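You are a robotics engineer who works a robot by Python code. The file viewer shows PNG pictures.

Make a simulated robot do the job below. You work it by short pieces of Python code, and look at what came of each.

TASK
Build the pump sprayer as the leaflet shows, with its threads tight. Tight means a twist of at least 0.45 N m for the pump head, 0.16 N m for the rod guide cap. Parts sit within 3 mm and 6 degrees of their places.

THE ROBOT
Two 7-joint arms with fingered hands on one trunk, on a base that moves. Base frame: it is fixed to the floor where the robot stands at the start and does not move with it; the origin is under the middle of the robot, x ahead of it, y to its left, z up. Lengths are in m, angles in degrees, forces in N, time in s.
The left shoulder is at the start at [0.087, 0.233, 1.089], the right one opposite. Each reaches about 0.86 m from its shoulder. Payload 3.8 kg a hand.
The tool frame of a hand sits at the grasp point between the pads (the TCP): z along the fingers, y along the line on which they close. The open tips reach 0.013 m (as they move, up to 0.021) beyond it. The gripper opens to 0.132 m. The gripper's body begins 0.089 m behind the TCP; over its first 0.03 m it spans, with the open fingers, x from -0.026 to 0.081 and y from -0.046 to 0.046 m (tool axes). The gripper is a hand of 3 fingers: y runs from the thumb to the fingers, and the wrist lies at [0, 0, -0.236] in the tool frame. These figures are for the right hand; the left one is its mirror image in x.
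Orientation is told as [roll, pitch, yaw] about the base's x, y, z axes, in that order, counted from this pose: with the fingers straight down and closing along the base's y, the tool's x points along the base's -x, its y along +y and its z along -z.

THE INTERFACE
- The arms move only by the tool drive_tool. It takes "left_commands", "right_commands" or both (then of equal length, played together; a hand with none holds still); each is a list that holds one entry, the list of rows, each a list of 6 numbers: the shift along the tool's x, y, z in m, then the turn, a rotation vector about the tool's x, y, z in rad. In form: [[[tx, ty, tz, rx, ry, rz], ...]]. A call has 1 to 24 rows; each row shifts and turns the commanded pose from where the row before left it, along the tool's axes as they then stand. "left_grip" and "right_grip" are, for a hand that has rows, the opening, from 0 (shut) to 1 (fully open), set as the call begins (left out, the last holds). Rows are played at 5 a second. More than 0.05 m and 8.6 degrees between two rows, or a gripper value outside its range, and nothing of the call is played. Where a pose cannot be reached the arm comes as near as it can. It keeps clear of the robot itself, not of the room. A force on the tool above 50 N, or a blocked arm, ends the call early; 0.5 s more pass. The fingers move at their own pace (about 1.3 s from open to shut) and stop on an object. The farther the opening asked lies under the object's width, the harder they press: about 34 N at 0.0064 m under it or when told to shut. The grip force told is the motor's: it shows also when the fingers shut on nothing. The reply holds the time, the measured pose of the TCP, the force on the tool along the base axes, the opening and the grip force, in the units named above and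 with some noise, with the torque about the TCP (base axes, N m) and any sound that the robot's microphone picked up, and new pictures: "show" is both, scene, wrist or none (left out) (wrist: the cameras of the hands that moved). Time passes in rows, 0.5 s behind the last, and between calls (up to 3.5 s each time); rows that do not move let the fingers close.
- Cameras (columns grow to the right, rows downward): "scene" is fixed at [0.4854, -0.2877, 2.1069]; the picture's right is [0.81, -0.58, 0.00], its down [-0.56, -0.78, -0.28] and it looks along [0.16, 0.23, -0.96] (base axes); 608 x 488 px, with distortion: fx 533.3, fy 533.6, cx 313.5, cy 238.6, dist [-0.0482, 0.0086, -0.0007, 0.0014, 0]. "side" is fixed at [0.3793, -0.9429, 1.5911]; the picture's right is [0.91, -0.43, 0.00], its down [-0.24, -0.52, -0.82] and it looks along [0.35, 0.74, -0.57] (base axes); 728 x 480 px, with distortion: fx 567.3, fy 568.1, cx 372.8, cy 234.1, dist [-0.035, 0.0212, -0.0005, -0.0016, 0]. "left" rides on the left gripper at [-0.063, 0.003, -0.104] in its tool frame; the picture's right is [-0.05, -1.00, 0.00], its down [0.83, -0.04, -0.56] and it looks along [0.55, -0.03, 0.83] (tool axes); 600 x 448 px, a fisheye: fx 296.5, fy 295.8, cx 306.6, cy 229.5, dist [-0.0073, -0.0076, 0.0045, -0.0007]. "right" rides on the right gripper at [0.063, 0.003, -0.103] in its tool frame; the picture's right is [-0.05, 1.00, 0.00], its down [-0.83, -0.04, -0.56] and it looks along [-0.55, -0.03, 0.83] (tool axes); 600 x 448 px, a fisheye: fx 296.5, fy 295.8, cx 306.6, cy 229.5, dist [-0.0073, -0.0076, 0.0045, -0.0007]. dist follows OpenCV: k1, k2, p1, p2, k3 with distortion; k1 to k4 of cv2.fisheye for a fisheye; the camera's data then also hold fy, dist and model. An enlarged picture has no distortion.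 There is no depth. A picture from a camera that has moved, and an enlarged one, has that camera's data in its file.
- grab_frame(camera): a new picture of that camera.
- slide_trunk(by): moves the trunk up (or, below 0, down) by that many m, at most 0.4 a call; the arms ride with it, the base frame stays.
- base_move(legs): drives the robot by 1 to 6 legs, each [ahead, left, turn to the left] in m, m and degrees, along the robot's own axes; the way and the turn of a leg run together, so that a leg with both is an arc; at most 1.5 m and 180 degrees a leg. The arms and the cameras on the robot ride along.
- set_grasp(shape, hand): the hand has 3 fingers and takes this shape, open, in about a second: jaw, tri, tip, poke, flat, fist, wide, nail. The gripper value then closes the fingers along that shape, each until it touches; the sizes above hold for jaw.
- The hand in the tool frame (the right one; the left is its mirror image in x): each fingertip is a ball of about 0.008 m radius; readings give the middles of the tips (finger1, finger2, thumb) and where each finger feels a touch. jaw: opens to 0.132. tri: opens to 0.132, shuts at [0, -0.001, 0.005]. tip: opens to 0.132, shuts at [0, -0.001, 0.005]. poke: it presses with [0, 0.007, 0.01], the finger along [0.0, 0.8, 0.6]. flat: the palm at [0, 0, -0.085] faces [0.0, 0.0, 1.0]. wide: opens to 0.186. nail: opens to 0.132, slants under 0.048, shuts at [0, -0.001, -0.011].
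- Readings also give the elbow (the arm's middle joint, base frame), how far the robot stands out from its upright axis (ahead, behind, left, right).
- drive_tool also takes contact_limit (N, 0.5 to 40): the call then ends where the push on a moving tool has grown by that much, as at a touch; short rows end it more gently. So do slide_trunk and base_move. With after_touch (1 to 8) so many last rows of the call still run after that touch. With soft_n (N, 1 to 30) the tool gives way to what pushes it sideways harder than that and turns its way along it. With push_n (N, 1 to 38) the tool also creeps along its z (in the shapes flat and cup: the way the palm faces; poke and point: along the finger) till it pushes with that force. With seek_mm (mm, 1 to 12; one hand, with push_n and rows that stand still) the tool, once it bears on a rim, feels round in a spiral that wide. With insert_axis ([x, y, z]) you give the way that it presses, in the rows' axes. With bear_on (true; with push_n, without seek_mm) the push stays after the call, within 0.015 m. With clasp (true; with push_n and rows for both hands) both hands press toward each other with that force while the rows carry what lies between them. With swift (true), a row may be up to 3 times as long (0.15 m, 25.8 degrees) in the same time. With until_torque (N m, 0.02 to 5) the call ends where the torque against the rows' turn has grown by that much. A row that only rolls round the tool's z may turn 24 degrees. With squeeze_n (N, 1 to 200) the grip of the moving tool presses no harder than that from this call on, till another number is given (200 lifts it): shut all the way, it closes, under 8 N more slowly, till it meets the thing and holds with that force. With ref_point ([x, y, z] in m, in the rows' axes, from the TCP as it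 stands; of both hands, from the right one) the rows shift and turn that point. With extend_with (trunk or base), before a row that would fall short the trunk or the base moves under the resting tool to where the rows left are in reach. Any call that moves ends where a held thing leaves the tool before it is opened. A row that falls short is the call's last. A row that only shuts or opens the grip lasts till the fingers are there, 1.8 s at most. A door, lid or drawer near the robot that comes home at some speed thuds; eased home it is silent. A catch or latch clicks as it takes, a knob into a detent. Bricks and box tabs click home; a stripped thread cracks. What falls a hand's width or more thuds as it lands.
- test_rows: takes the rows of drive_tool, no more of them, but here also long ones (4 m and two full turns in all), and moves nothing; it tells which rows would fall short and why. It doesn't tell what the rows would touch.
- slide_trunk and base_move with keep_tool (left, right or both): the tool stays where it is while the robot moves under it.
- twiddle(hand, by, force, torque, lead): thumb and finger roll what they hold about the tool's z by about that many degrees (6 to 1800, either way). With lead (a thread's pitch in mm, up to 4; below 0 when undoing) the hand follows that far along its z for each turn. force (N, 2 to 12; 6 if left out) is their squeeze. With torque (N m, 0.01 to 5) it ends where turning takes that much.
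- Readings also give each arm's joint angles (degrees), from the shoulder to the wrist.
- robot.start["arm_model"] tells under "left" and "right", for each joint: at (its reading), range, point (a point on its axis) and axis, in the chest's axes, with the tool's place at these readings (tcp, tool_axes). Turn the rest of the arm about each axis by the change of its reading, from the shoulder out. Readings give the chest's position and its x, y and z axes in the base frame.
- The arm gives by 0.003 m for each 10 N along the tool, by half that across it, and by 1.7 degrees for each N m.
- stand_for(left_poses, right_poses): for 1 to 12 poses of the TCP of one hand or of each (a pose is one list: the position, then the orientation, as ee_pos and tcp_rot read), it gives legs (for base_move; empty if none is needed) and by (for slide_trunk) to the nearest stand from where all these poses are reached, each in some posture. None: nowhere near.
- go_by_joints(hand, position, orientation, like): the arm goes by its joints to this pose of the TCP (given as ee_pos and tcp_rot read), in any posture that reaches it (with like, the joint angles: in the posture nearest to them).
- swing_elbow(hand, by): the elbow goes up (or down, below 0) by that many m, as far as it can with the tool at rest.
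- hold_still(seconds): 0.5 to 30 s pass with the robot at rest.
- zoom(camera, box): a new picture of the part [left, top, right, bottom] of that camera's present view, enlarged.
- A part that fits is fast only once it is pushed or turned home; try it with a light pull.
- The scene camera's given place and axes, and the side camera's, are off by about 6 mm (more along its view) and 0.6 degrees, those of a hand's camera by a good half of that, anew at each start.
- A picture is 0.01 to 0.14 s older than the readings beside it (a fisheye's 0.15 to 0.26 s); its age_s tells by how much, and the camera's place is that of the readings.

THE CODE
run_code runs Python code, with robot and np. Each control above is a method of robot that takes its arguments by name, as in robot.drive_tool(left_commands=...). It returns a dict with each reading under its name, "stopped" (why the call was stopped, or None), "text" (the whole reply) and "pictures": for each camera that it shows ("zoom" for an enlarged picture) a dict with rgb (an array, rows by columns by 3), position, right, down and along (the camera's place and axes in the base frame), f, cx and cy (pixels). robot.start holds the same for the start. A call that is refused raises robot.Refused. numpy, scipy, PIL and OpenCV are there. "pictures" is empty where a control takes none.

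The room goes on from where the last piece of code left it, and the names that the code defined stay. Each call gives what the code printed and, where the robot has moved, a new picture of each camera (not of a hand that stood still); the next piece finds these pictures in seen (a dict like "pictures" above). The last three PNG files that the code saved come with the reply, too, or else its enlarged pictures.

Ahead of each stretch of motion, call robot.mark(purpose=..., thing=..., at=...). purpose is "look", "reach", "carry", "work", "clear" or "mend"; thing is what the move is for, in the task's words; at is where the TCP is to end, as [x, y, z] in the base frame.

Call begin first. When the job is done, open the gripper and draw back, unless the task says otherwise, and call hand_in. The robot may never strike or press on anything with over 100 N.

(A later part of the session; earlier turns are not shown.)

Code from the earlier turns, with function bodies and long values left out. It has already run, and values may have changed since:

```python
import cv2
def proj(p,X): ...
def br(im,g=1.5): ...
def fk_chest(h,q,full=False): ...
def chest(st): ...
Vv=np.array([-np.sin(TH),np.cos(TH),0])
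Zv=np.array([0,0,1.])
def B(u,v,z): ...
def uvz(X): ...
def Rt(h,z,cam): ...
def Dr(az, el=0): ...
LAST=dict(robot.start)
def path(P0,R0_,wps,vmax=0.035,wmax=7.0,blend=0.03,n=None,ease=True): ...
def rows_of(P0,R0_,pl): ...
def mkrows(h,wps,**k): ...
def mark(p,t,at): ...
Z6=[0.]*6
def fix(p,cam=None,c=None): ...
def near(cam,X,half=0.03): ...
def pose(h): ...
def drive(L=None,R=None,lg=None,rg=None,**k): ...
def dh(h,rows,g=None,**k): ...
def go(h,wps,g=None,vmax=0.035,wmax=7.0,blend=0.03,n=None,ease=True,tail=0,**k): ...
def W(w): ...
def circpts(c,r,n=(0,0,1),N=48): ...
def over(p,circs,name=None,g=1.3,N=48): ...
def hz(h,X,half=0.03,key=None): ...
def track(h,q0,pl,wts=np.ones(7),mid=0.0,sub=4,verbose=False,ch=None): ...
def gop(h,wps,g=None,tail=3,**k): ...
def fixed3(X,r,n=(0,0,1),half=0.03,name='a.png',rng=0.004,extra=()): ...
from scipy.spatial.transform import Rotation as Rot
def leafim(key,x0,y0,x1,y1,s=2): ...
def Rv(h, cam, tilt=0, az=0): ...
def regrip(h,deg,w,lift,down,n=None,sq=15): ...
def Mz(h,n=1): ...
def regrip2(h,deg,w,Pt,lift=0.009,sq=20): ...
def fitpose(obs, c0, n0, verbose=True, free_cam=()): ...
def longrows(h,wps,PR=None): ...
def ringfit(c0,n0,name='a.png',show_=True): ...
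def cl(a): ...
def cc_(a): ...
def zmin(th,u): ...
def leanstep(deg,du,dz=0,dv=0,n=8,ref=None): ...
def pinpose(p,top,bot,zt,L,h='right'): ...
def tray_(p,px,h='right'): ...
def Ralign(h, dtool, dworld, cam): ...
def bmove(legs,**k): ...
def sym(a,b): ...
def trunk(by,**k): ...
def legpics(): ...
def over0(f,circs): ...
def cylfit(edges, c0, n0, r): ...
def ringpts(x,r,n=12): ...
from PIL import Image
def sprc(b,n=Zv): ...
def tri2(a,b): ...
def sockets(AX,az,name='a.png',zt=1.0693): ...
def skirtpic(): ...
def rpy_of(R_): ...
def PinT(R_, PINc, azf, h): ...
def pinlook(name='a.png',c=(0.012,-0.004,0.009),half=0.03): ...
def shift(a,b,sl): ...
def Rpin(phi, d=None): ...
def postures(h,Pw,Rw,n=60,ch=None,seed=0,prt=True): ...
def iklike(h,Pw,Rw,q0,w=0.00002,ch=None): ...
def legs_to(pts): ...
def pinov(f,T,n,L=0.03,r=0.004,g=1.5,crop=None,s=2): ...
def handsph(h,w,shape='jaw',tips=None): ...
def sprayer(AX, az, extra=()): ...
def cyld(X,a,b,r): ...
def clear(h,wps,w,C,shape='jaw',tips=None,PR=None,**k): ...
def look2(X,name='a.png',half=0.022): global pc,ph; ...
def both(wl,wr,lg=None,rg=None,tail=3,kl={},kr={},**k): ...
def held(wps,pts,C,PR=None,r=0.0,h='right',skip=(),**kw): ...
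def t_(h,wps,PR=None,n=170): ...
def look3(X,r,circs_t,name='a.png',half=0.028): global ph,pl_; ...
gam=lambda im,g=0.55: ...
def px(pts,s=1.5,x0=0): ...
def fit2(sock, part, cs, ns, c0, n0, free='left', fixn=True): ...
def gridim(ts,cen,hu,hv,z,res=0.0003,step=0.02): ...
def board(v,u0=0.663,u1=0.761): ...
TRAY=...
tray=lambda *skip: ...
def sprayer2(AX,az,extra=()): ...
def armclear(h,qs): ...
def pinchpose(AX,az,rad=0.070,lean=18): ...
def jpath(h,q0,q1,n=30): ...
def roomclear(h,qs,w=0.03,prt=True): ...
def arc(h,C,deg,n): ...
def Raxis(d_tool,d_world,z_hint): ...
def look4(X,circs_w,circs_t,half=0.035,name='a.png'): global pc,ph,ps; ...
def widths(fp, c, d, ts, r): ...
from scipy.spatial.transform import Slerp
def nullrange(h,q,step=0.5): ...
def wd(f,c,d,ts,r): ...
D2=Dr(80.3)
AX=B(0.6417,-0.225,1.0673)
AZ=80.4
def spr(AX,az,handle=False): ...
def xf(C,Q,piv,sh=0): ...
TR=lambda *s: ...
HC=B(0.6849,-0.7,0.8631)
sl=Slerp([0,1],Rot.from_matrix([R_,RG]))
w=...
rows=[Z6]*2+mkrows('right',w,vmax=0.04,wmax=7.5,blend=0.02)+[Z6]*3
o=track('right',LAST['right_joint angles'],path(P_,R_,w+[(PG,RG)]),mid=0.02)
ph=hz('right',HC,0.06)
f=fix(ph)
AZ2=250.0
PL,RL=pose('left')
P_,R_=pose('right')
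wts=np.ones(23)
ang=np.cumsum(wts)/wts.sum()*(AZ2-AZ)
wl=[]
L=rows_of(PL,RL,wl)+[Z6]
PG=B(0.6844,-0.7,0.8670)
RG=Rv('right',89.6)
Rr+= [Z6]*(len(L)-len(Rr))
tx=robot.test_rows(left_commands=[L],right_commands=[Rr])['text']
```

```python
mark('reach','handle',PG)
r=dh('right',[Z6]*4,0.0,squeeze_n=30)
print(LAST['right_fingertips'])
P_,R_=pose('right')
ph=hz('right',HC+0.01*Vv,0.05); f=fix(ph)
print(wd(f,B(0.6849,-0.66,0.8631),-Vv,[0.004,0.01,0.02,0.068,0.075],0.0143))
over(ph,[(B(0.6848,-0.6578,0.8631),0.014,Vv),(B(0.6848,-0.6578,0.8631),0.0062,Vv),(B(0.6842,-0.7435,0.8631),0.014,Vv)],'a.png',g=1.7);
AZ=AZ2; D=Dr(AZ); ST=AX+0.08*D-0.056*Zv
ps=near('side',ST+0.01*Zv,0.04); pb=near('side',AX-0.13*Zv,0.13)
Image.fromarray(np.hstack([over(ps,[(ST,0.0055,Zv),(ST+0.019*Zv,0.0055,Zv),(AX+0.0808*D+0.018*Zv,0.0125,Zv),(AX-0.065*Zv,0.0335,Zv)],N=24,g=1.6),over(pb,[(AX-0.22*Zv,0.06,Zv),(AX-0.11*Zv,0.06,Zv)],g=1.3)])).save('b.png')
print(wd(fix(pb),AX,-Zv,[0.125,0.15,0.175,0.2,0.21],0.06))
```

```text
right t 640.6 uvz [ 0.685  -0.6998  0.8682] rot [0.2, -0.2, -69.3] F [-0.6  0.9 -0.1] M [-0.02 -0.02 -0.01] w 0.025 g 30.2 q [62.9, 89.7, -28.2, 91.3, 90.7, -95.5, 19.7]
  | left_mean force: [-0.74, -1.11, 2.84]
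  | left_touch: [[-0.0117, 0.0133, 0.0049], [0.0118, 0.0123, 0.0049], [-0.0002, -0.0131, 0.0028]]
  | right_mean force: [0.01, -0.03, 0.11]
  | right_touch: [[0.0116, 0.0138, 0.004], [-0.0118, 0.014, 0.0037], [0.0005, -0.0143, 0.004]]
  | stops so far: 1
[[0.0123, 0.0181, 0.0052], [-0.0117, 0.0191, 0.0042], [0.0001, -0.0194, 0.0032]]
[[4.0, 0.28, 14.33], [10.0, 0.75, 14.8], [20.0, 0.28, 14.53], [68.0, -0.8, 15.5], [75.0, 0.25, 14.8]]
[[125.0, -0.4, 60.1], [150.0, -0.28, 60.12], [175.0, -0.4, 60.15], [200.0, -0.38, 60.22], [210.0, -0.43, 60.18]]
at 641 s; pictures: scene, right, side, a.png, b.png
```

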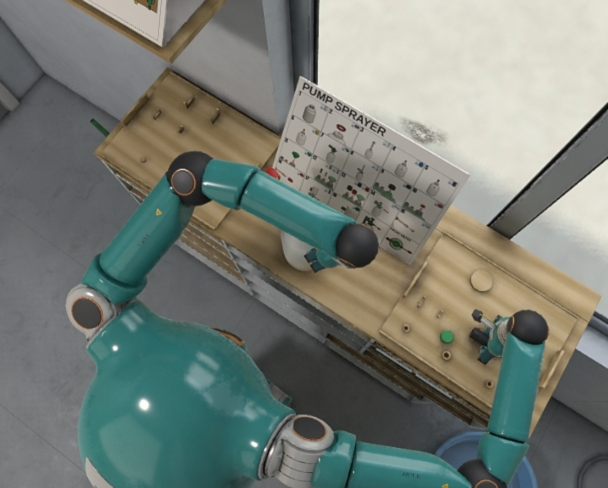

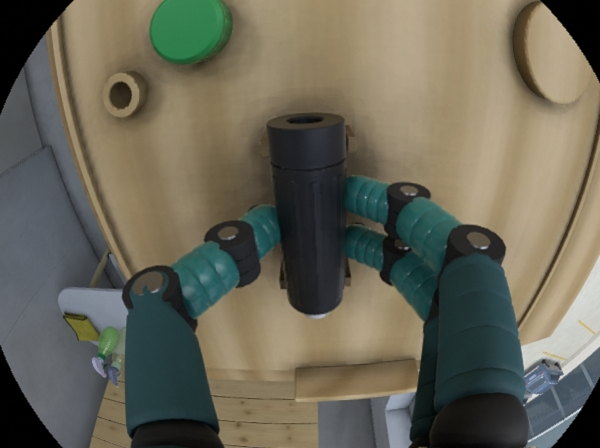

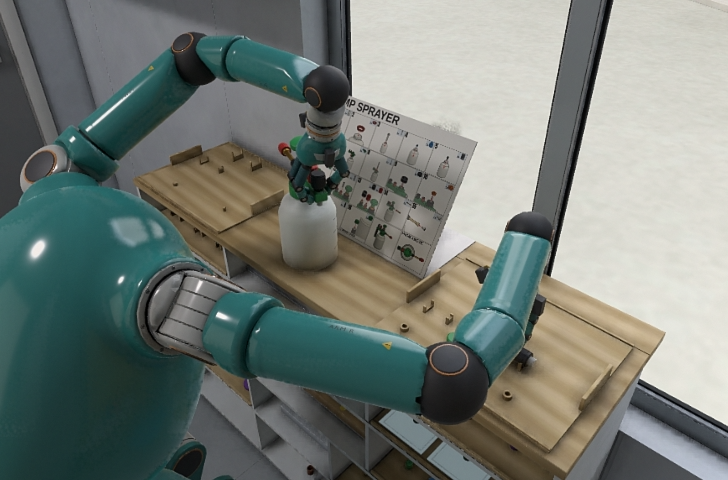

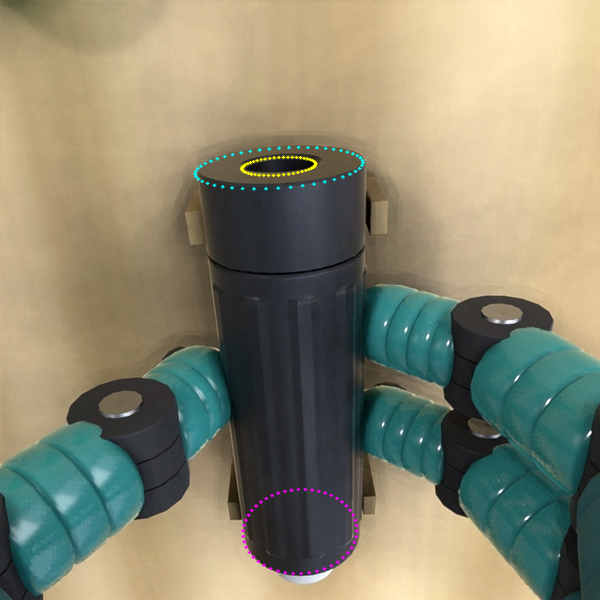

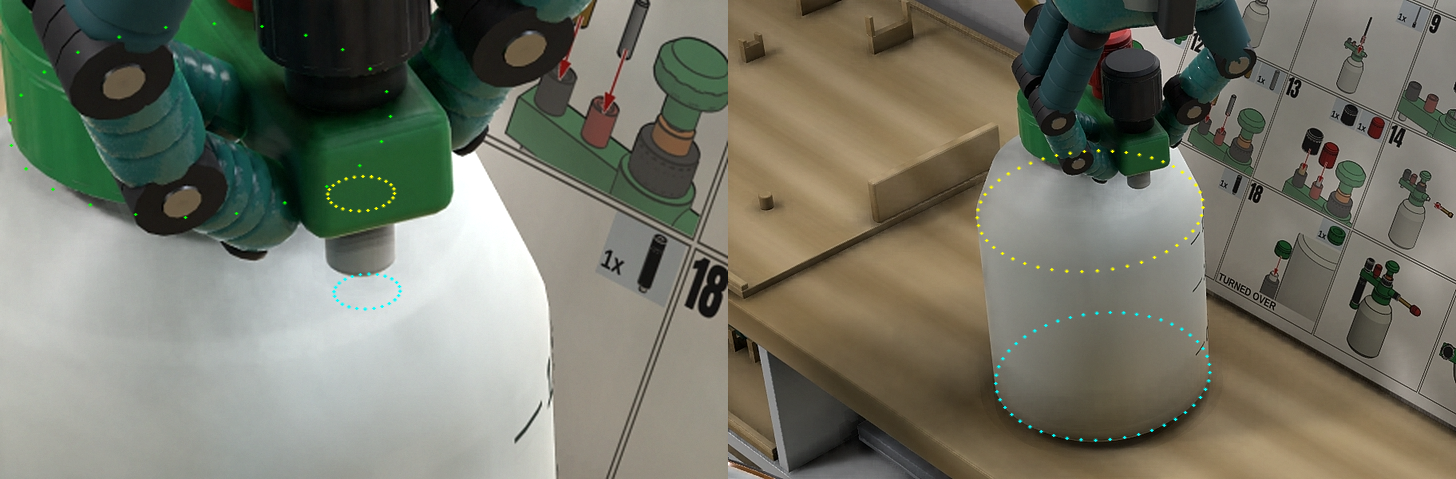

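```python
P_,R_=pose('right')
ho=R_.T@(B(0.6850,-0.6578,0.8631)-P_); hd=R_.T@Dr(89.9); print(ho,hd)
RH=Rt('right',Dr(74),Zv); q=Rot.align_vectors([Zv],[RH@hd])[0].as_matrix(); RH=q@RH
STB=AX+0.08*D; STB[2]=1.017
Ph=STB-RH@ho
sl=Slerp([0,1],Rot.from_matrix([R_,RH])); Rup=Rot.from_rotvec(np.radians(15)*np.cross(Dr(74),Zv)).as_matrix()@RH
SP=spr(AX,AZ)
SL,_=handsph('left',0.0233); PL,RL=pose('left'); LH=[('lefthand',x,x+1e-5*Zv,s) for x,s in zip(PL+SL[:,:3]@RL.T,SL[:,3])]
def lh():
    SL,_=handsph('left',0.0233); PL,RL=pose('left'); return [('lefthand',x-0.7*s*Zv,x+0.7*s*Zv,s) for x,s in zip(PL+SL[:,:3]@RL.T,SL[:,3])]
Pp=Ph+0.014*D-0.012*Zv; ok=None
for (u,v,z,f) in ((0.61,-0.50,0.965,0.7),(0.61,-0.47,0.965,0.55),(0.6,-0.45,0.965,0.4)):
    w=[(P_+0.05*Zv,R_),(B(u,v,z),sl(f).as_matrix()),(Pp+0.05*D,RH),(Pp,RH)]
    rows=mkrows('right',w,vmax=0.04,wmax=7.5,blend=0.03)
    ex=rows_of(Pp,RH,[(Ph+0.016*Zv,RH),(Ph+0.016*Zv,Rup)])
    tx=robot.test_rows(right_commands=[rows+ex])['text']; print((u,v,z,f),len(rows),tx[:130].split('\n')[0])
    if 'every row' in tx and ok is None: ok=w
hp=[ho-hd*t for t in np.linspace(0.014,0.084,6)]
clear('right',ok,0.026,SP+lh()+TR('handle'),top=6); held(ok,hp,SP+lh()+TR('handle'),r=0.0144)
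o=track('right',LAST['right_joint angles'],path(P_,R_,ok),mid=0.02); m=roomclear('right',[a[0] for a in o],w=0.04); print(o[-1][0].round(0))
```

```text
[ 0.0421 -0.0003  0.005 ] [ 1.     -0.0038 -0.0029]
(0.61, -0.5, 0.965, 0.7) 16 every row is in reach
(0.61, -0.47, 0.965, 0.55) 16 every row is in reach
(0.6, -0.45, 0.965, 0.4) 18 every row is in reach
  clear (114 steps): post/f1tip 8.9@0, bench/thnail 17.3@0, bottle/f2nail 25.3@113, shoulder/f1nail 31.2@113, stub/f1tip 33.1@113, arm/f1tip 48.4@113
  held: post 5.1, stub 7.6, bottle 19.6, arm 24.4
  shelf 540 wall 9000 leaflet 135 mm [16  0 10]
[ 152.  116. -134.  137.  152.  -22.   23.]
at 641 s; pictures: scene, side
```

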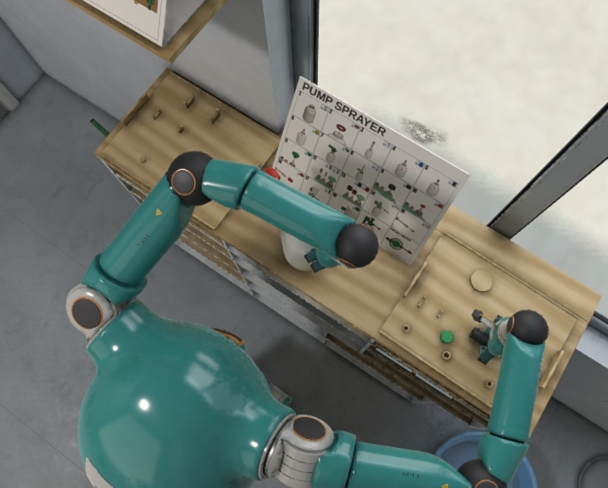

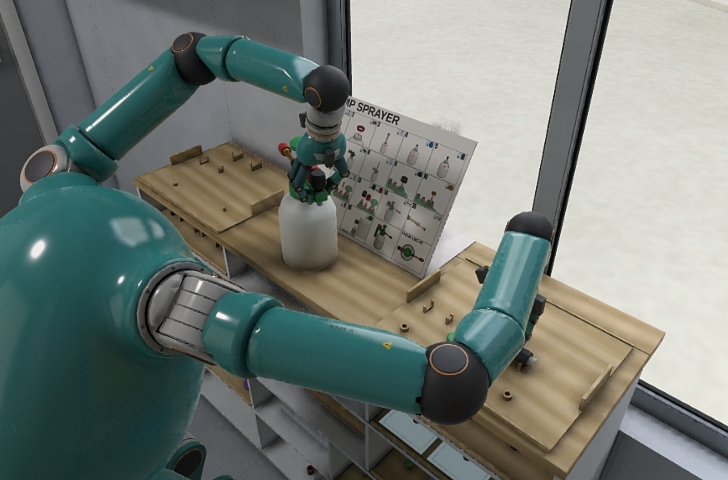

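```python
for (u,v,z,f) in ((0.61,-0.47,0.965,0.55),(0.6,-0.45,0.965,0.4),(0.63,-0.47,0.965,0.35),(0.62,-0.45,0.965,0.25),(0.65,-0.5,0.965,0.25)):
    w=[(P_+0.05*Zv,R_),(B(u,v,z),sl(f).as_matrix()),(Pp+0.04*D,RH),(Pp,RH)]
    o=track('right',LAST['right_joint angles'],path(P_,R_,w,vmax=0.04,wmax=7.5,blend=0.03),mid=0.02)
    print((u,v,z,f),len(o),[a[0][:3].round(0).tolist() for a in o[3::3]],o[-1][0].round(0))
    clear('right',w,0.026,SP+lh()+TR('handle','posts'),top=4)
```

```text
(0.61, -0.47, 0.965, 0.55) 16 [[60.0, 97.0, -22.0], [42.0, 113.0, -17.0], [92.0, 114.0, -75.0], [154.0, 126.0, -140.0], [167.0, 131.0, -144.0]] [ 167.  131. -144.  140.  142.  -29.   30.]
  clear (113 steps): bench/thnail 17.3@0, bottle/f2nail 25.3@112, shoulder/f1nail 31.2@112, stub/f1tip 33.1@112
(0.6, -0.45, 0.965, 0.4) 18 [[64.0, 96.0, -24.0], [56.0, 102.0, -17.0], [41.0, 112.0, -12.0], [152.0, 113.0, -139.0], [149.0, 127.0, -135.0]] [ 149.  102. -126.  138.  148.   -9.   36.]
  clear (117 steps): bench/thnail 17.3@0, bottle/f2nail 25.3@116, shoulder/f1nail 31.2@116, stub/f1tip 33.1@116
(0.63, -0.47, 0.965, 0.35) 18 [[66.0, 94.0, -24.0], [63.0, 95.0, -19.0], [43.0, 98.0, -7.0], [24.0, 84.0, 8.0], [21.0, 62.0, 5.0]] [ 28.  58.  -5. 131. 120. -33.  35.]
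  clear (113 steps): bench/thnail 17.3@0, bottle/f2nail 25.3@112, shoulder/f1nail 31.2@112, stub/f1tip 33.1@112
(0.62, -0.45, 0.965, 0.25) 19 [[69.0, 93.0, -26.0], [72.0, 90.0, -24.0], [62.0, 92.0, -17.0], [32.0, 89.0, 3.0], [22.0, 68.0, 7.0], [28.0, 56.0, -4.0]] [ 28.  56.  -4. 131. 118. -35.  37.]
  clear (123 steps): bench/thnail 17.2@0, bottle/f2nail 25.3@122, shoulder/f1nail 31.2@122, stub/f1tip 33.1@122
(0.65, -0.5, 0.965, 0.25) 18 [[69.0, 92.0, -26.0], [71.0, 90.0, -23.0], [47.0, 96.0, -9.0], [26.0, 83.0, 7.0], [21.0, 62.0, 5.0]] [ 28.  58.  -5. 131. 120. -34.  36.]
  clear (114 steps): bench/thnail 17.2@0, bottle/f2nail 25.3@113, shoulder/f1nail 31.2@113, stub/f1tip 33.1@113
at 641 s; pictures: none, as the robot has not moved
```

```python
w=[(P_+0.05*Zv,R_),(B(0.635,-0.47,0.965),sl(0.25).as_matrix()),(Pp+0.04*D,RH),(Pp,RH)]
o=track('right',LAST['right_joint angles'],path(P_,R_,w,vmax=0.04,wmax=7.5,blend=0.03),mid=0.02); print(o[-1][0].round(0)); roomclear('right',[a[0] for a in o])
c1=clear('right',w,0.026,SP+lh()+TR('handle','posts'),top=8,blend=0.03,vmax=0.04,wmax=7.5,n=90); held(w,hp,SP+lh()+TR('handle'),r=0.0144,vmax=0.04,wmax=7.5,blend=0.03)
mark('carry','handle',Ph+0.013*Zv)
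if c1>0.012:
    r=gop('right',w,vmax=0.04,wmax=7.5,blend=0.03)
    look4(STB-0.003*Zv,[(STB,0.0055,Zv),(STB+0.013*Zv,0.0055,Zv)],[(ho,0.014,hd),(ho,0.0062,hd)],half=0.035)
```

```text
[ 28.  57.  -4. 131. 119. -35.  37.]
  shelf 504 wall 9000 leaflet 104 mm [18  0  6]
  clear (90 steps): bench/thnail 21.0@0, bottle/f2nail 25.3@89, shoulder/f1nail 31.2@89, stub/f1tip 33.1@89, arm/f1tip 48.4@89, lefthand/f1tip 49.5@89, gcap/thnail 53.5@13, skirt/f1nail 58.1@89
  held: post 6.6, stub 7.6, bottle 19.6, arm 24.4
right t 645.1 uvz [ 0.6094 -0.319   0.9631] rot [-107.2, 89.6, 167.8] F [-0.   0.4  0. ] M [0.   0.04 0.  ] w 0.0252 g 30.0 q [28.1, 53.9, -3.1, 130.2, 116.1, -36.9, 38.5]
  | left_mean force: [-0.32, -1.06, 3.55]
  | left_touch: [[-0.011, 0.013, 0.0047], [0.0118, 0.0134, 0.0053], [-0.0003, -0.0134, 0.0032]]
  | right_mean force: [0.31, 0.56, -0.25]
  | right_touch: [[0.0124, 0.0133, 0.0047], [-0.0115, 0.0142, 0.0034], [0.0006, -0.0141, 0.0039]]
  | stops so far: 1
at 645 s; pictures: scene, right, side, a.png
```

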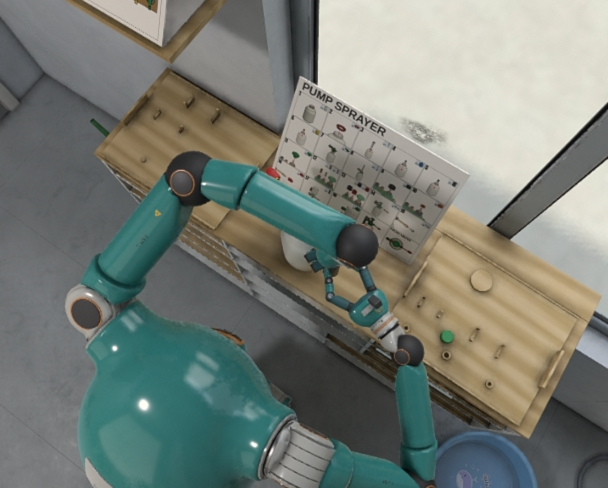

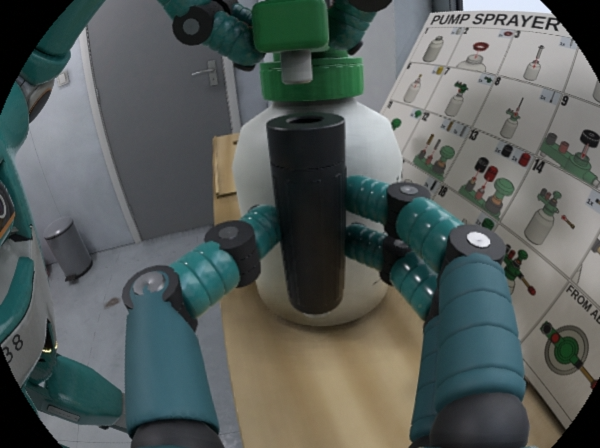

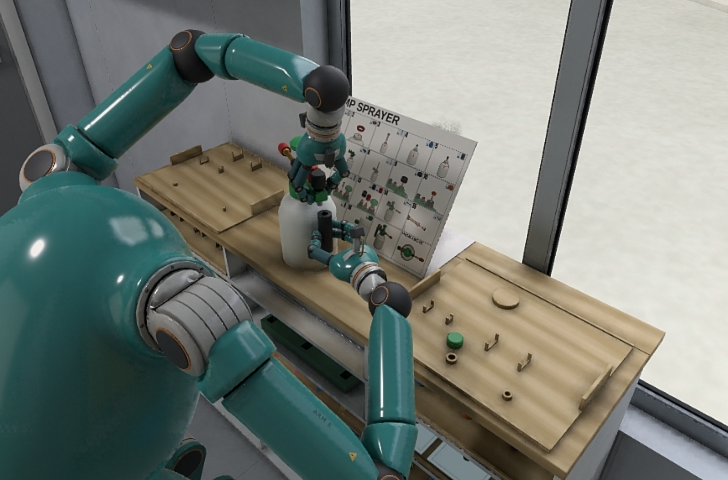

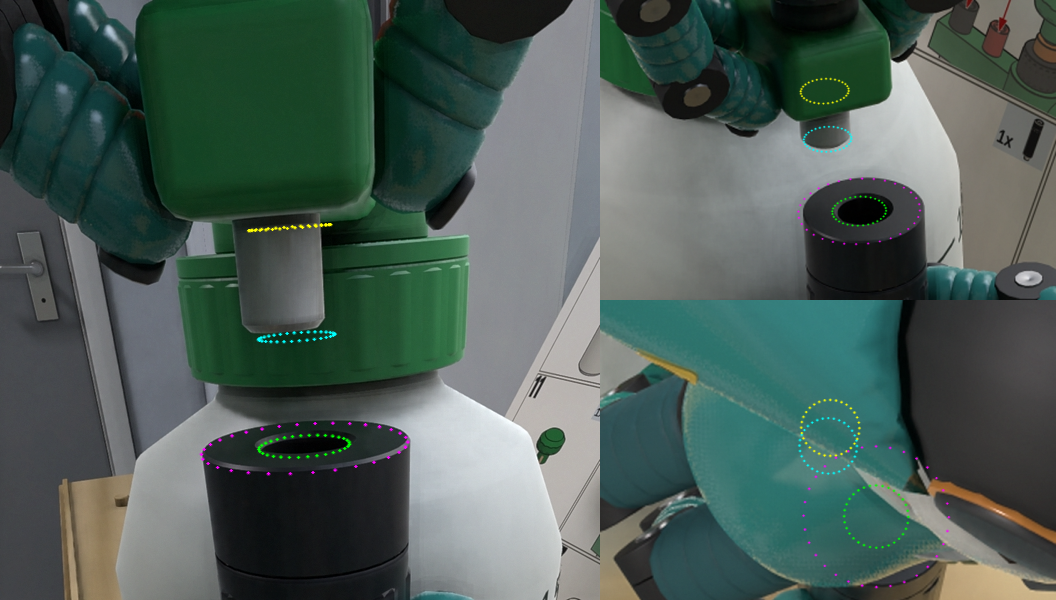

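```python
pa=hz('right',STB+0.022*Zv,0.042); pb=near('side',STB+0.022*Zv,0.035)
PL,RL=pose('left'); T=[PL+RL@np.array(t) for t in LAST['left_fingertips']]; print(LAST['left_fingertips'],[uvz(t).round(4) for t in T])
Hh=Dr(AZ+90)
def boxpts(r1,hw,z0,z1,c=AX):
    P=[c+r1*D+s*hw*Hh+(z-c[2])*Zv for s,z in((-1,z0),(1,z0),(1,z1),(-1,z1))]
    return np.vstack([np.linspace(P[i],P[(i+1)%4],12) for i in range(4)])
def dots(p,X,g=1.6,im=None,col=(255,255,0)):
    im=br(p['rgb'],g).copy() if im is None else im
    for q in proj(fix(p),np.array(X)): cv2.circle(im,(int(round(q[0]*8)),int(round(q[1]*8))),10,col,-1,cv2.LINE_AA,3)
    return im
Bx=boxpts(0.093,0.012,1.030,1.049)
ims=[]
for p in (pa,pb):
    im=dots(p,Bx); im=dots(p,T,im=im,col=(255,0,255)); im=dots(p,circpts(STB,0.0055,Zv,N=16),im=im,col=(0,255,255)); ims.append(im)
Image.fromarray(np.hstack([ims[0],np.pad(ims[1],((0,121),(0,0),(0,0)))])).save('a.png')
for p in (pa,pb): print(uvz(widths(fix(p),STB,Zv,[0.004],0.0055)[1]).round(2),wd(fix(p),STB,Zv,[0.003,0.005,0.007,0.01],0.0055))
```

```text
[[-0.0117, 0.0177, 0.0054], [0.0111, 0.0182, 0.0043], [-0.0003, -0.0186, 0.0028]] [array([ 0.6041, -0.2754,  1.0414]), array([ 0.596 , -0.2959,  1.0357]), array([ 0.6341, -0.2989,  1.0404])]
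[-0.97  0.25  0.  ] [[3.0, 1.7, 5.85], [5.0, 1.7, 5.85], [7.0, 1.7, 5.85], [10.0, 1.63, 5.78]]
[-0.77  0.64  0.  ] [[3.0, 0.45, 5.75], [5.0, 0.4, 5.75], [7.0, 1.08, 6.48], [10.0, -0.65, 6.9]]
at 645 s; pictures: a.png
```

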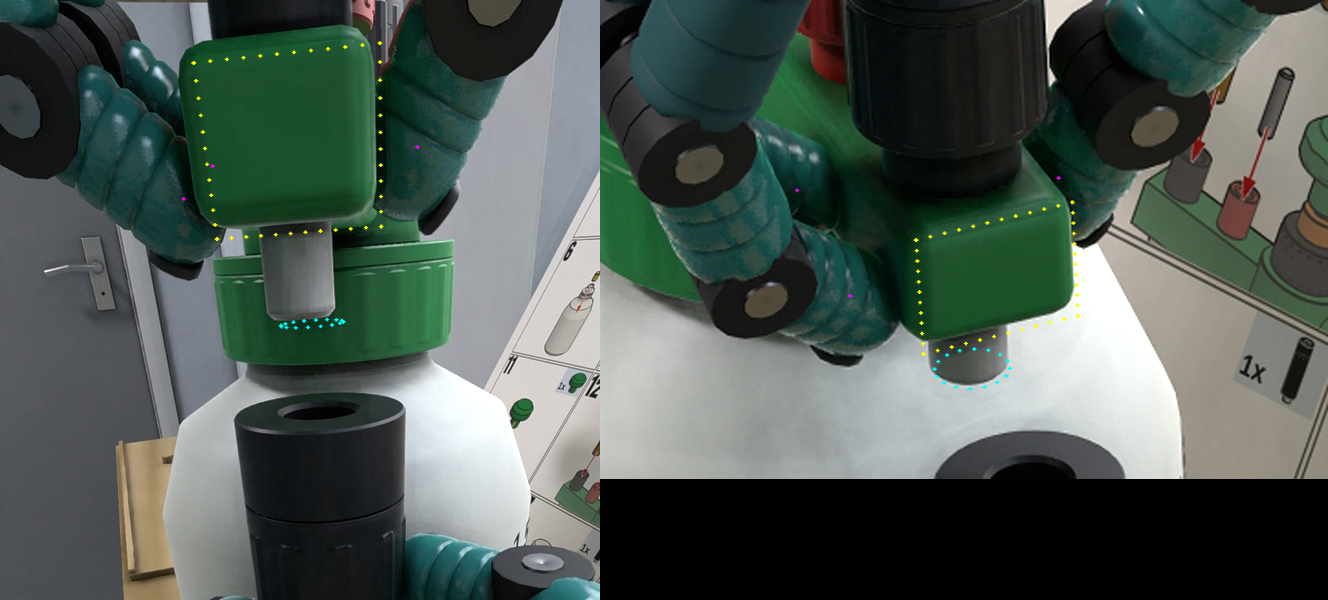

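```python
PL,RL=pose('left'); qL=np.array(LAST['left_joint angles']); qR=np.array(LAST['right_joint angles'])
Ht=np.cross(Zv,-D)  # rotation about Ht tips the top toward -D (spout side)
print(uvz(Rot.from_rotvec(0.1*Ht).as_matrix()@Zv), uvz(RL[:,2]))
for dl in (10,):
    Q=Rot.from_rotvec(np.radians(dl)*Ht).as_matrix(); bc=PL+RL@np.array([0,0,0.0042])
    RL2=Q@RL; PL2=bc+(1.0418-bc[2])*Zv-RL2@np.array([0,0,0.0042]); print(uvz(PL2),uvz(RL2[:,2]),t_('left',[(PL2,RL2)]))
    clear('left',[(PL2,RL2)],0.033,SP,top=6)
    for beta in (45,50,55):
      for tgt in (B(0.62,-0.31,1.16),B(0.62,-0.31,1.2),B(0.64,-0.27,1.18)):
        Qb=Rot.from_rotvec(np.radians(beta)*Ht).as_matrix(); C=xf(spr(AX,AZ,True),Qb,PL2,tgt-PL2)
        E=[c for c in C if c[0]=='hspig'][0][2]; up=Qb@Zv; out=Qb@D
        ql,el,elb=iklike('left',tgt,Qb@RL2,qL); m=roomclear('left',[ql],prt=False)
        Rr=Rt('right',up,out); qr,er,erb=iklike('right',E-0.006*up,Rr,qR)
        c_,Rc_=chest(LAST); wr=uvz(c_+Rc_@fk_chest('right',qr,True)[2][5])
        print(beta,uvz(tgt).round(2),'L',ql,el,(m*1e3).round(0),'| R',qr,er,erb,wr.round(2))
```

```text
[0.0341 0.0938 0.995 ] [ 0.101   0.2807 -0.9545]
[ 0.6165 -0.2928  1.046 ] [ 0.0427  0.1207 -0.9918] every row is in reach
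  clear (5 steps): arm/f2tip 4.6@0, black/f2tip 10.1@4, bcap/thdist 11.7@4, stub/f2tip 12.5@0, red/f1tip 13.0@4, rcap/f1dist 13.5@4
45 [ 0.62 -0.31  1.16] L [135.  48. -65.  83. -45.  82.  54.] 0.0 [ 63. 191. 209.] | R [ 25.  17.  15. 128. 140. -48.  15.] 0.0 [ 0.28 -0.56  0.76] [ 0.53 -0.55  0.92]
45 [ 0.62 -0.31  1.2 ] L [139.  46. -64.  76. -43.  86.  53.] 0.0 [ 56. 194. 242.] | R [ 29.  20.  16. 132. 137. -41.  22.] 0.0 [ 0.3  -0.58  0.76] [ 0.53 -0.55  0.96]
45 [ 0.64 -0.27  1.18] L [136.  52. -65.  78. -43.  87.  49.] 0.0 [ 38. 167. 204.] | R [ 31.  17.   8. 128. 134. -41.  17.] 0.0 [ 0.32 -0.55  0.76] [ 0.55 -0.51  0.94]
50 [ 0.62 -0.31  1.16] L [132.  50. -63.  85. -44.  78.  53.] 0.0 [ 60. 188. 206.] | R [ 24.  23.  17. 130. 138. -46.  21.] 0.0 [ 0.28 -0.6   0.77] [ 0.52 -0.57  0.94]
50 [ 0.62 -0.31  1.2 ] L [136.  48. -62.  79. -42.  83.  53.] 0.0 [ 55. 191. 241.] | R [ 28.  27.  18. 133. 136. -39.  28.] 0.0 [ 0.31 -0.61  0.78] [ 0.53 -0.57  0.98]
50 [ 0.64 -0.27  1.18] L [133.  53. -63.  80. -41.  84.  48.] 0.0 [ 38. 164. 207.] | R [ 31.  23.  10. 130. 132. -38.  23.] 0.0 [ 0.32 -0.59  0.77] [ 0.55 -0.53  0.96]
55 [ 0.62 -0.31  1.16] L [129.  52. -60.  87. -43.  75.  52.] 0.0 [ 57. 172. 210.] | R [ 24.  29.  19. 132. 137. -44.  27.] 0.0 [ 0.28 -0.63  0.78] [ 0.52 -0.59  0.96]
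55 [ 0.62 -0.31  1.2 ] L [133.  50. -60.  81. -41.  79.  52.] 0.0 [ 49. 172. 242.] | R [ 28.  34.  21. 135. 135. -38.  34.] 0.0 [ 0.31 -0.65  0.8 ] [ 0.52 -0.59  1.  ]
55 [ 0.64 -0.27  1.18] L [129.  55. -60.  82. -40.  81.  47.] 0.0 [ 32. 141. 203.] | R [ 31.  31.  12. 133. 130. -35.  30.] 0.0 [ 0.33 -0.63  0.79] [ 0.54 -0.55  0.99]
at 645 s; pictures: scene, side
```

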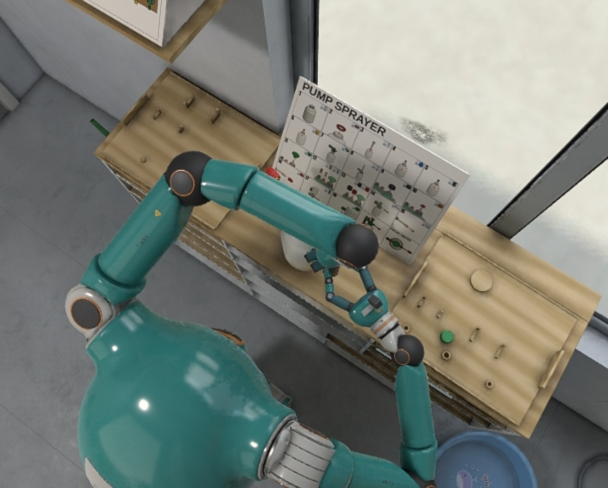

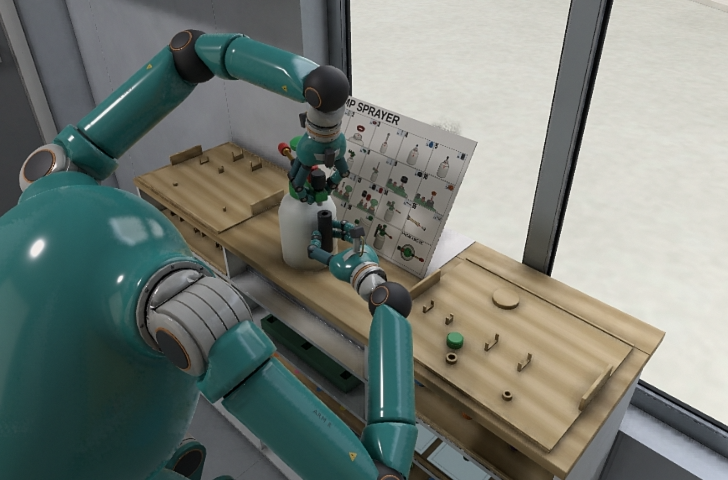

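```python
mark('reach','pump head arm',PL2)
rows=[Z6]*2+rows_of(PL,RL,path(PL,RL,[(PL2+0.0008*Zv,RL2)],n=3,ease=False,blend=0))+[Z6]*2
r=dh('left',rows,W(0.033))
PL,RL=pose('left'); T=[PL+RL@np.array(t) for t in LAST['left_fingertips']]; print([uvz(t).round(4) for t in T])
pa=hz('right',STB+0.022*Zv,0.042); pb=near('side',STB+0.022*Zv,0.035); ims=[]
for p in (pa,pb):
    im=dots(p,Bx); im=dots(p,T,im=im,col=(255,0,255)); im=dots(p,circpts(STB,0.0055,Zv,N=16),im=im,col=(0,255,255)); ims.append(im)
Image.fromarray(np.hstack([ims[0],np.pad(ims[1],((0,121),(0,0),(0,0)))])).save('a.png')
```

```text
left t 647.3 uvz [ 0.6162 -0.2931  1.0461] rot [0.2, -7.5, 90.6] F [ 0.4 -0.1  0.1] M [-0.01  0.01  0.01] w 0.0335 g 0.1 q [147.1, 31.7, -84.2, 84.0, -61.3, 97.0, 62.2]
  | left_mean force: [-0.22, -0.16, -0.02]
  | right_mean force: [-0.2, -0.1, -0.11]
  | right_touch: [[0.0115, 0.0139, 0.0041], [-0.0121, 0.0141, 0.004], [0.0003, -0.0143, 0.0048]]
  | stops so far: 1
[array([ 0.5982, -0.273 ,  1.0422]), array([ 0.59  , -0.295 ,  1.0403]), array([ 0.6403, -0.3017,  1.0423])]
at 647 s; pictures: scene, right, left, side, a.png
```

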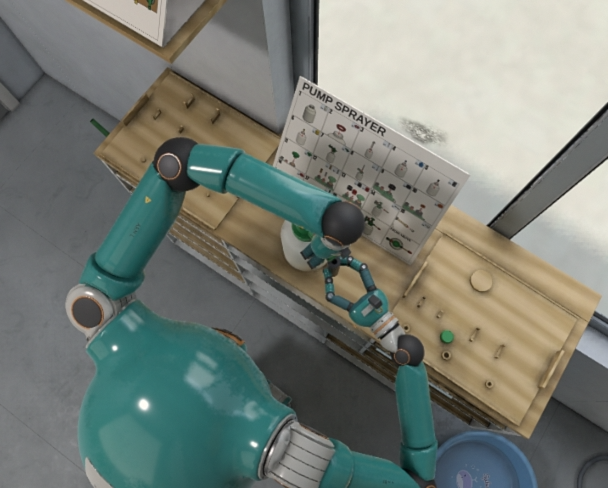

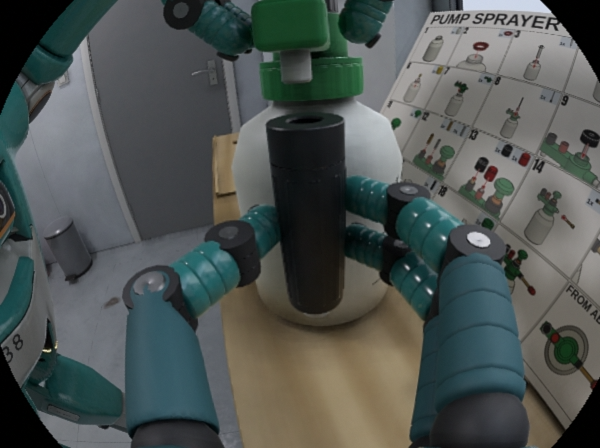

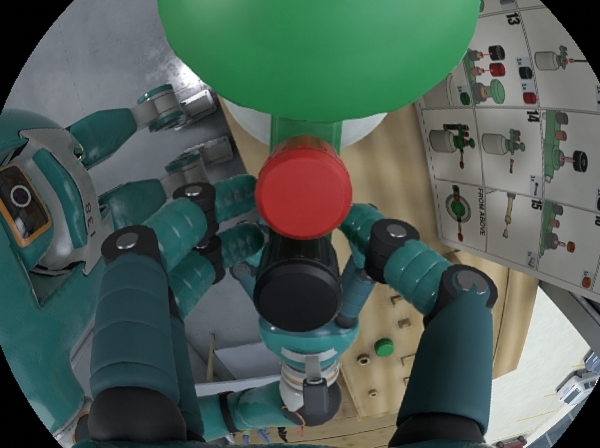

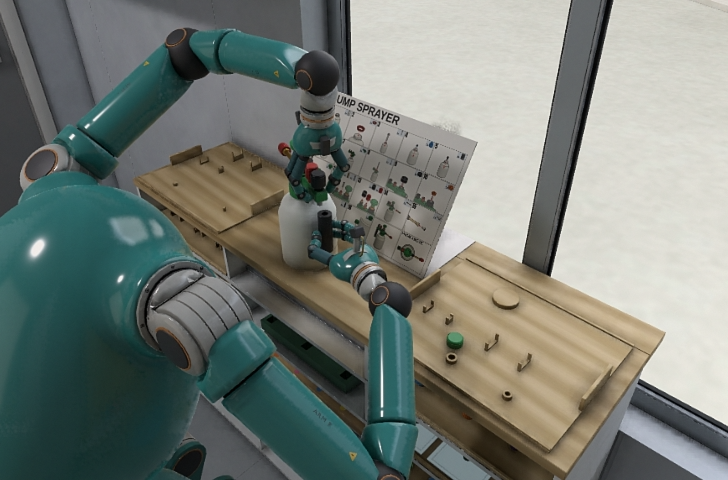

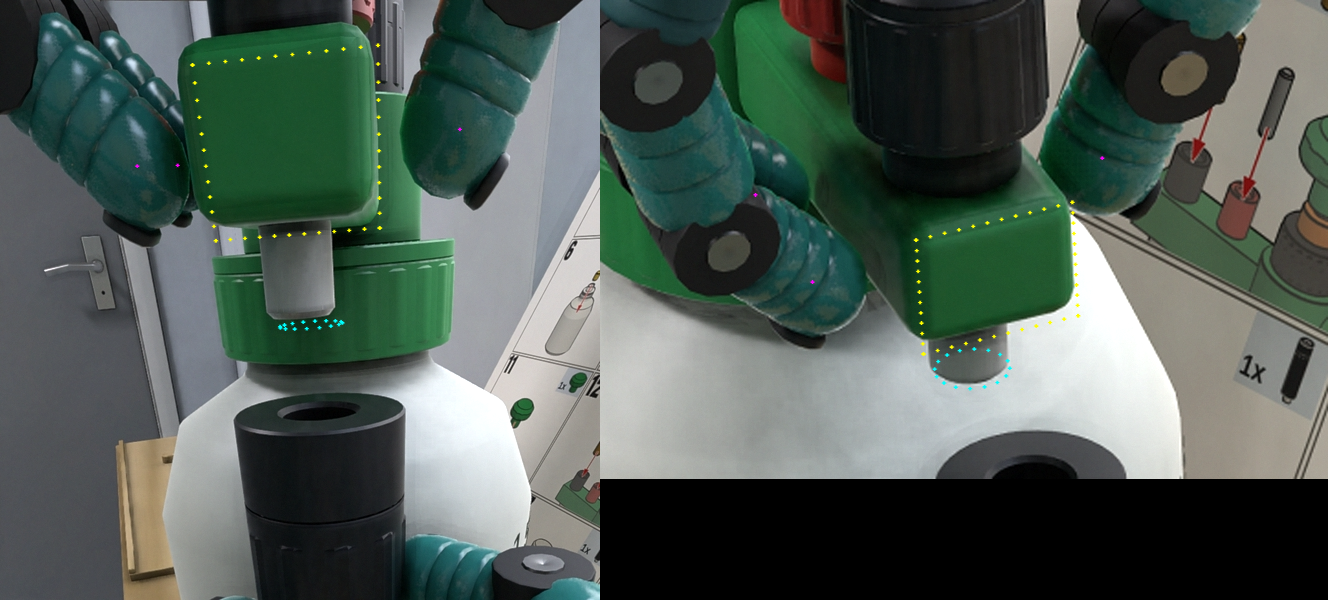

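```python
PL,RL=pose('left')
rows=rows_of(PL,RL,[(PL+0.0022*Zv,RL)])+[Z6]*5
r=dh('left',rows,0.0,squeeze_n=34)
PL,RL=pose('left'); T=[PL+RL@np.array(t) for t in LAST['left_fingertips']]; print([uvz(t).round(4) for t in T])
pa=hz('right',STB+0.012*Zv,0.035); pb=near('side',STB+0.005*Zv,0.028); ims=[]
for p in (pa,pb):
    im=dots(p,T,col=(255,0,255)); im=dots(p,circpts(STB,0.0058,Zv,N=16),im=im,col=(0,255,255)); ims.append(im)
Image.fromarray(np.hstack([ims[0],np.pad(ims[1],((0,121),(0,0),(0,0)))])).save('a.png')
P_,R_=pose('right'); Hc=P_+R_@ho; print(uvz(Hc),uvz(STB))
for p in (pa,pb):
    f=fix(p); print(uvz(widths(f,STB,Zv,[0.004],0.0058)[1]).round(3),wd(f,STB,Zv,[0.003,0.004,0.005],0.0058)); print('  handle',uvz(widths(f,Hc,Zv,[-0.004],0.014)[1]).round(3),wd(f,Hc,Zv,[-0.003,-0.006,-0.009],0.014))
```

```text
left t 648.6 uvz [ 0.6168 -0.2925  1.0476] rot [0.3, -7.6, 90.6] F [1.  0.3 0.5] M [ 0.02  0.08 -0.01] w 0.0234 g 33.6 q [147.2, 31.7, -84.2, 83.7, -61.2, 97.3, 62.1]
  | left_mean force: [-0.18, -0.16, 0.38]
  | left_touch: [[-0.0106, 0.0128, 0.0051], [0.0124, 0.0135, 0.0048], [-0.0005, -0.013, 0.0029]]
  | right_mean force: [0.17, 0.14, -0.12]
  | right_touch: [[0.012, 0.0138, 0.0033], [-0.0126, 0.0146, 0.0042], [0.0004, -0.0144, 0.004]]
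  | stops so far: 1
[array([ 0.6045, -0.2748,  1.0438]), array([ 0.5965, -0.2966,  1.0408]), array([ 0.6346, -0.299 ,  1.0446])]
[ 0.6111 -0.3145  1.0053] [ 0.6143 -0.3002  1.017 ]
[-0.968  0.251  0.   ] [[3.0, 1.4, 5.9], [4.0, 1.43, 5.93], [5.0, 1.43, 5.93]]
  handle [-0.967  0.256  0.   ] [[-3.0, -0.1, 14.25], [-6.0, -0.08, 14.23], [-9.0, -0.08, 14.23]]
[-0.766  0.643  0.   ] [[3.0, 0.43, 5.73], [4.0, 0.43, 5.73], [5.0, 0.45, 5.75]]
  handle [-0.761  0.649  0.   ] [[-3.0, -0.68, 13.98], [-6.0, -0.63, 13.93], [-9.0, -0.65, 13.9]]
at 649 s; pictures: scene, left, side, a.png
```

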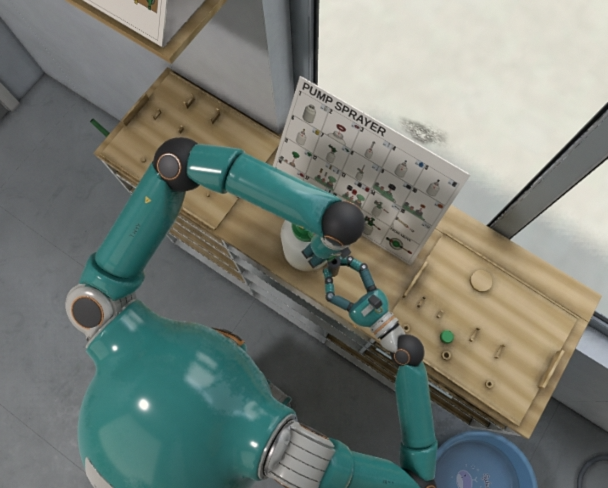

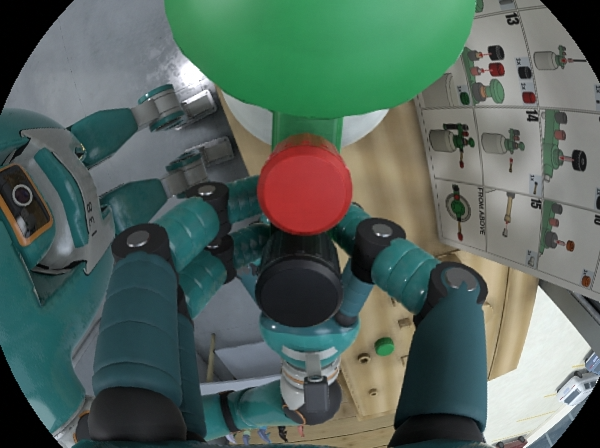

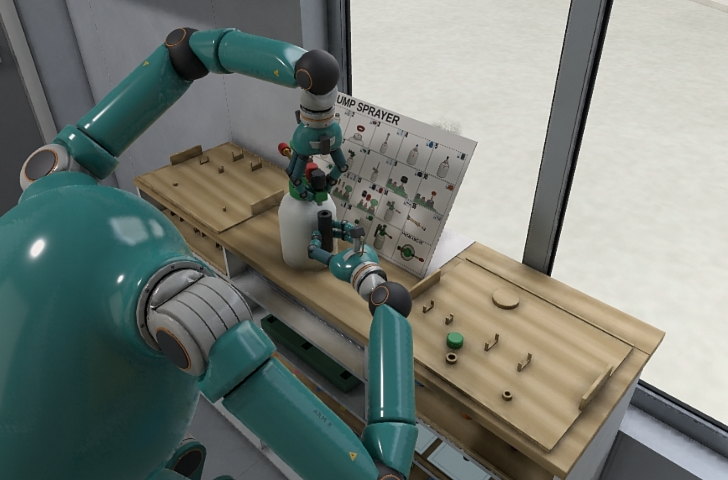

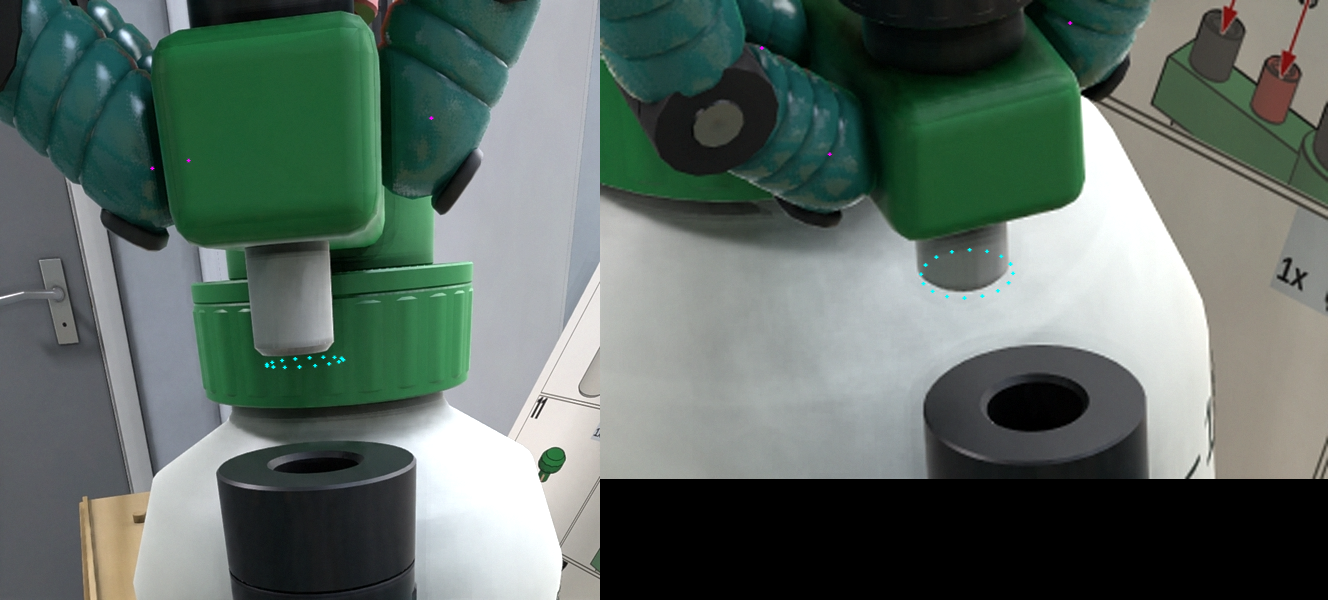

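```python
STB2=STB+B(-0.00163,-0.0003,0)
P1=STB2-0.002*Zv-R_@ho
mark('carry','handle',P1+0.016*Zv)
r=go('right',[(P1-0.004*Zv+0.002*D,R_),(P1,R_)],vmax=0.008,blend=0.003,tail=3)
def relmeas():
    global pa,pb
    P_,R_=pose('right'); Hc=P_+R_@ho
    pa=hz('right',STB2+0.002*Zv,0.025); pb=near('side',STB2+0.002*Zv,0.022); A=[];b=[]
    c=np.r_[STB2[:2],Hc[2]]
    for p in (pa,pb):
        f=fix(p); m=widths(f,STB2,Zv,[0.004],0.0058)[1]; s=wd(f,STB2,Zv,[0.004,0.005,0.006],0.0058); h=wd(f,c,Zv,[-0.003,-0.006,-0.009],0.014); print(s,h)
        A.append(uvz(m)[:2]); b.append(np.median([x[1] for x in s if x])-np.median([x[1] for x in h if x]))
    d=np.linalg.solve(np.array(A),np.array(b)); print('stub minus handle (u,v) mm',d.round(2),np.round(b,2))
    Image.fromarray(np.hstack([br(pa['rgb'],1.6),np.pad(br(pb['rgb'],1.6),((0,121),(0,0),(0,0)))])).save('a.png'); return d
d=relmeas()
```

```text
right t 650.1 uvz [ 0.6107 -0.3045  0.9739] rot [-100.1, 89.5, 174.7] F [0.  0.  0.2] M [-0.01 -0.03  0.02] w 0.0252 g 30.2 q [31.3, 55.4, -6.0, 131.6, 112.8, -33.6, 43.3]
  | left_mean force: [0.39, 0.17, -0.24]
  | left_touch: [[-0.0112, 0.0129, 0.0056], [0.0119, 0.013, 0.0049], [0.0, -0.0127, 0.0034]]
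  | right_mean force: [0.23, -0.18, -0.5]
  | right_touch: [[0.0124, 0.0134, 0.0036], [-0.0128, 0.0144, 0.0038], [0.0005, -0.0138, 0.0034]]
  | stops so far: 1
[[4.0, -0.25, 5.9], [5.0, -0.25, 5.9], [6.0, -0.23, 5.88]] [[-3.0, 0.65, 14.25], [-6.0, 0.75, 14.15], [-9.0, 0.73, 14.18]]
[[4.0, -0.6, 5.85], [5.0, -0.6, 5.8], [6.0, -0.48, 7.38]] [[-3.0, 0.28, 13.93], [-6.0, 0.38, 13.98], [-9.0, 0.33, 13.98]]
stub minus handle (u,v) mm [ 0.92 -0.35] [-0.98 -0.93]
at 650 s; pictures: scene, right, side, a.png
```

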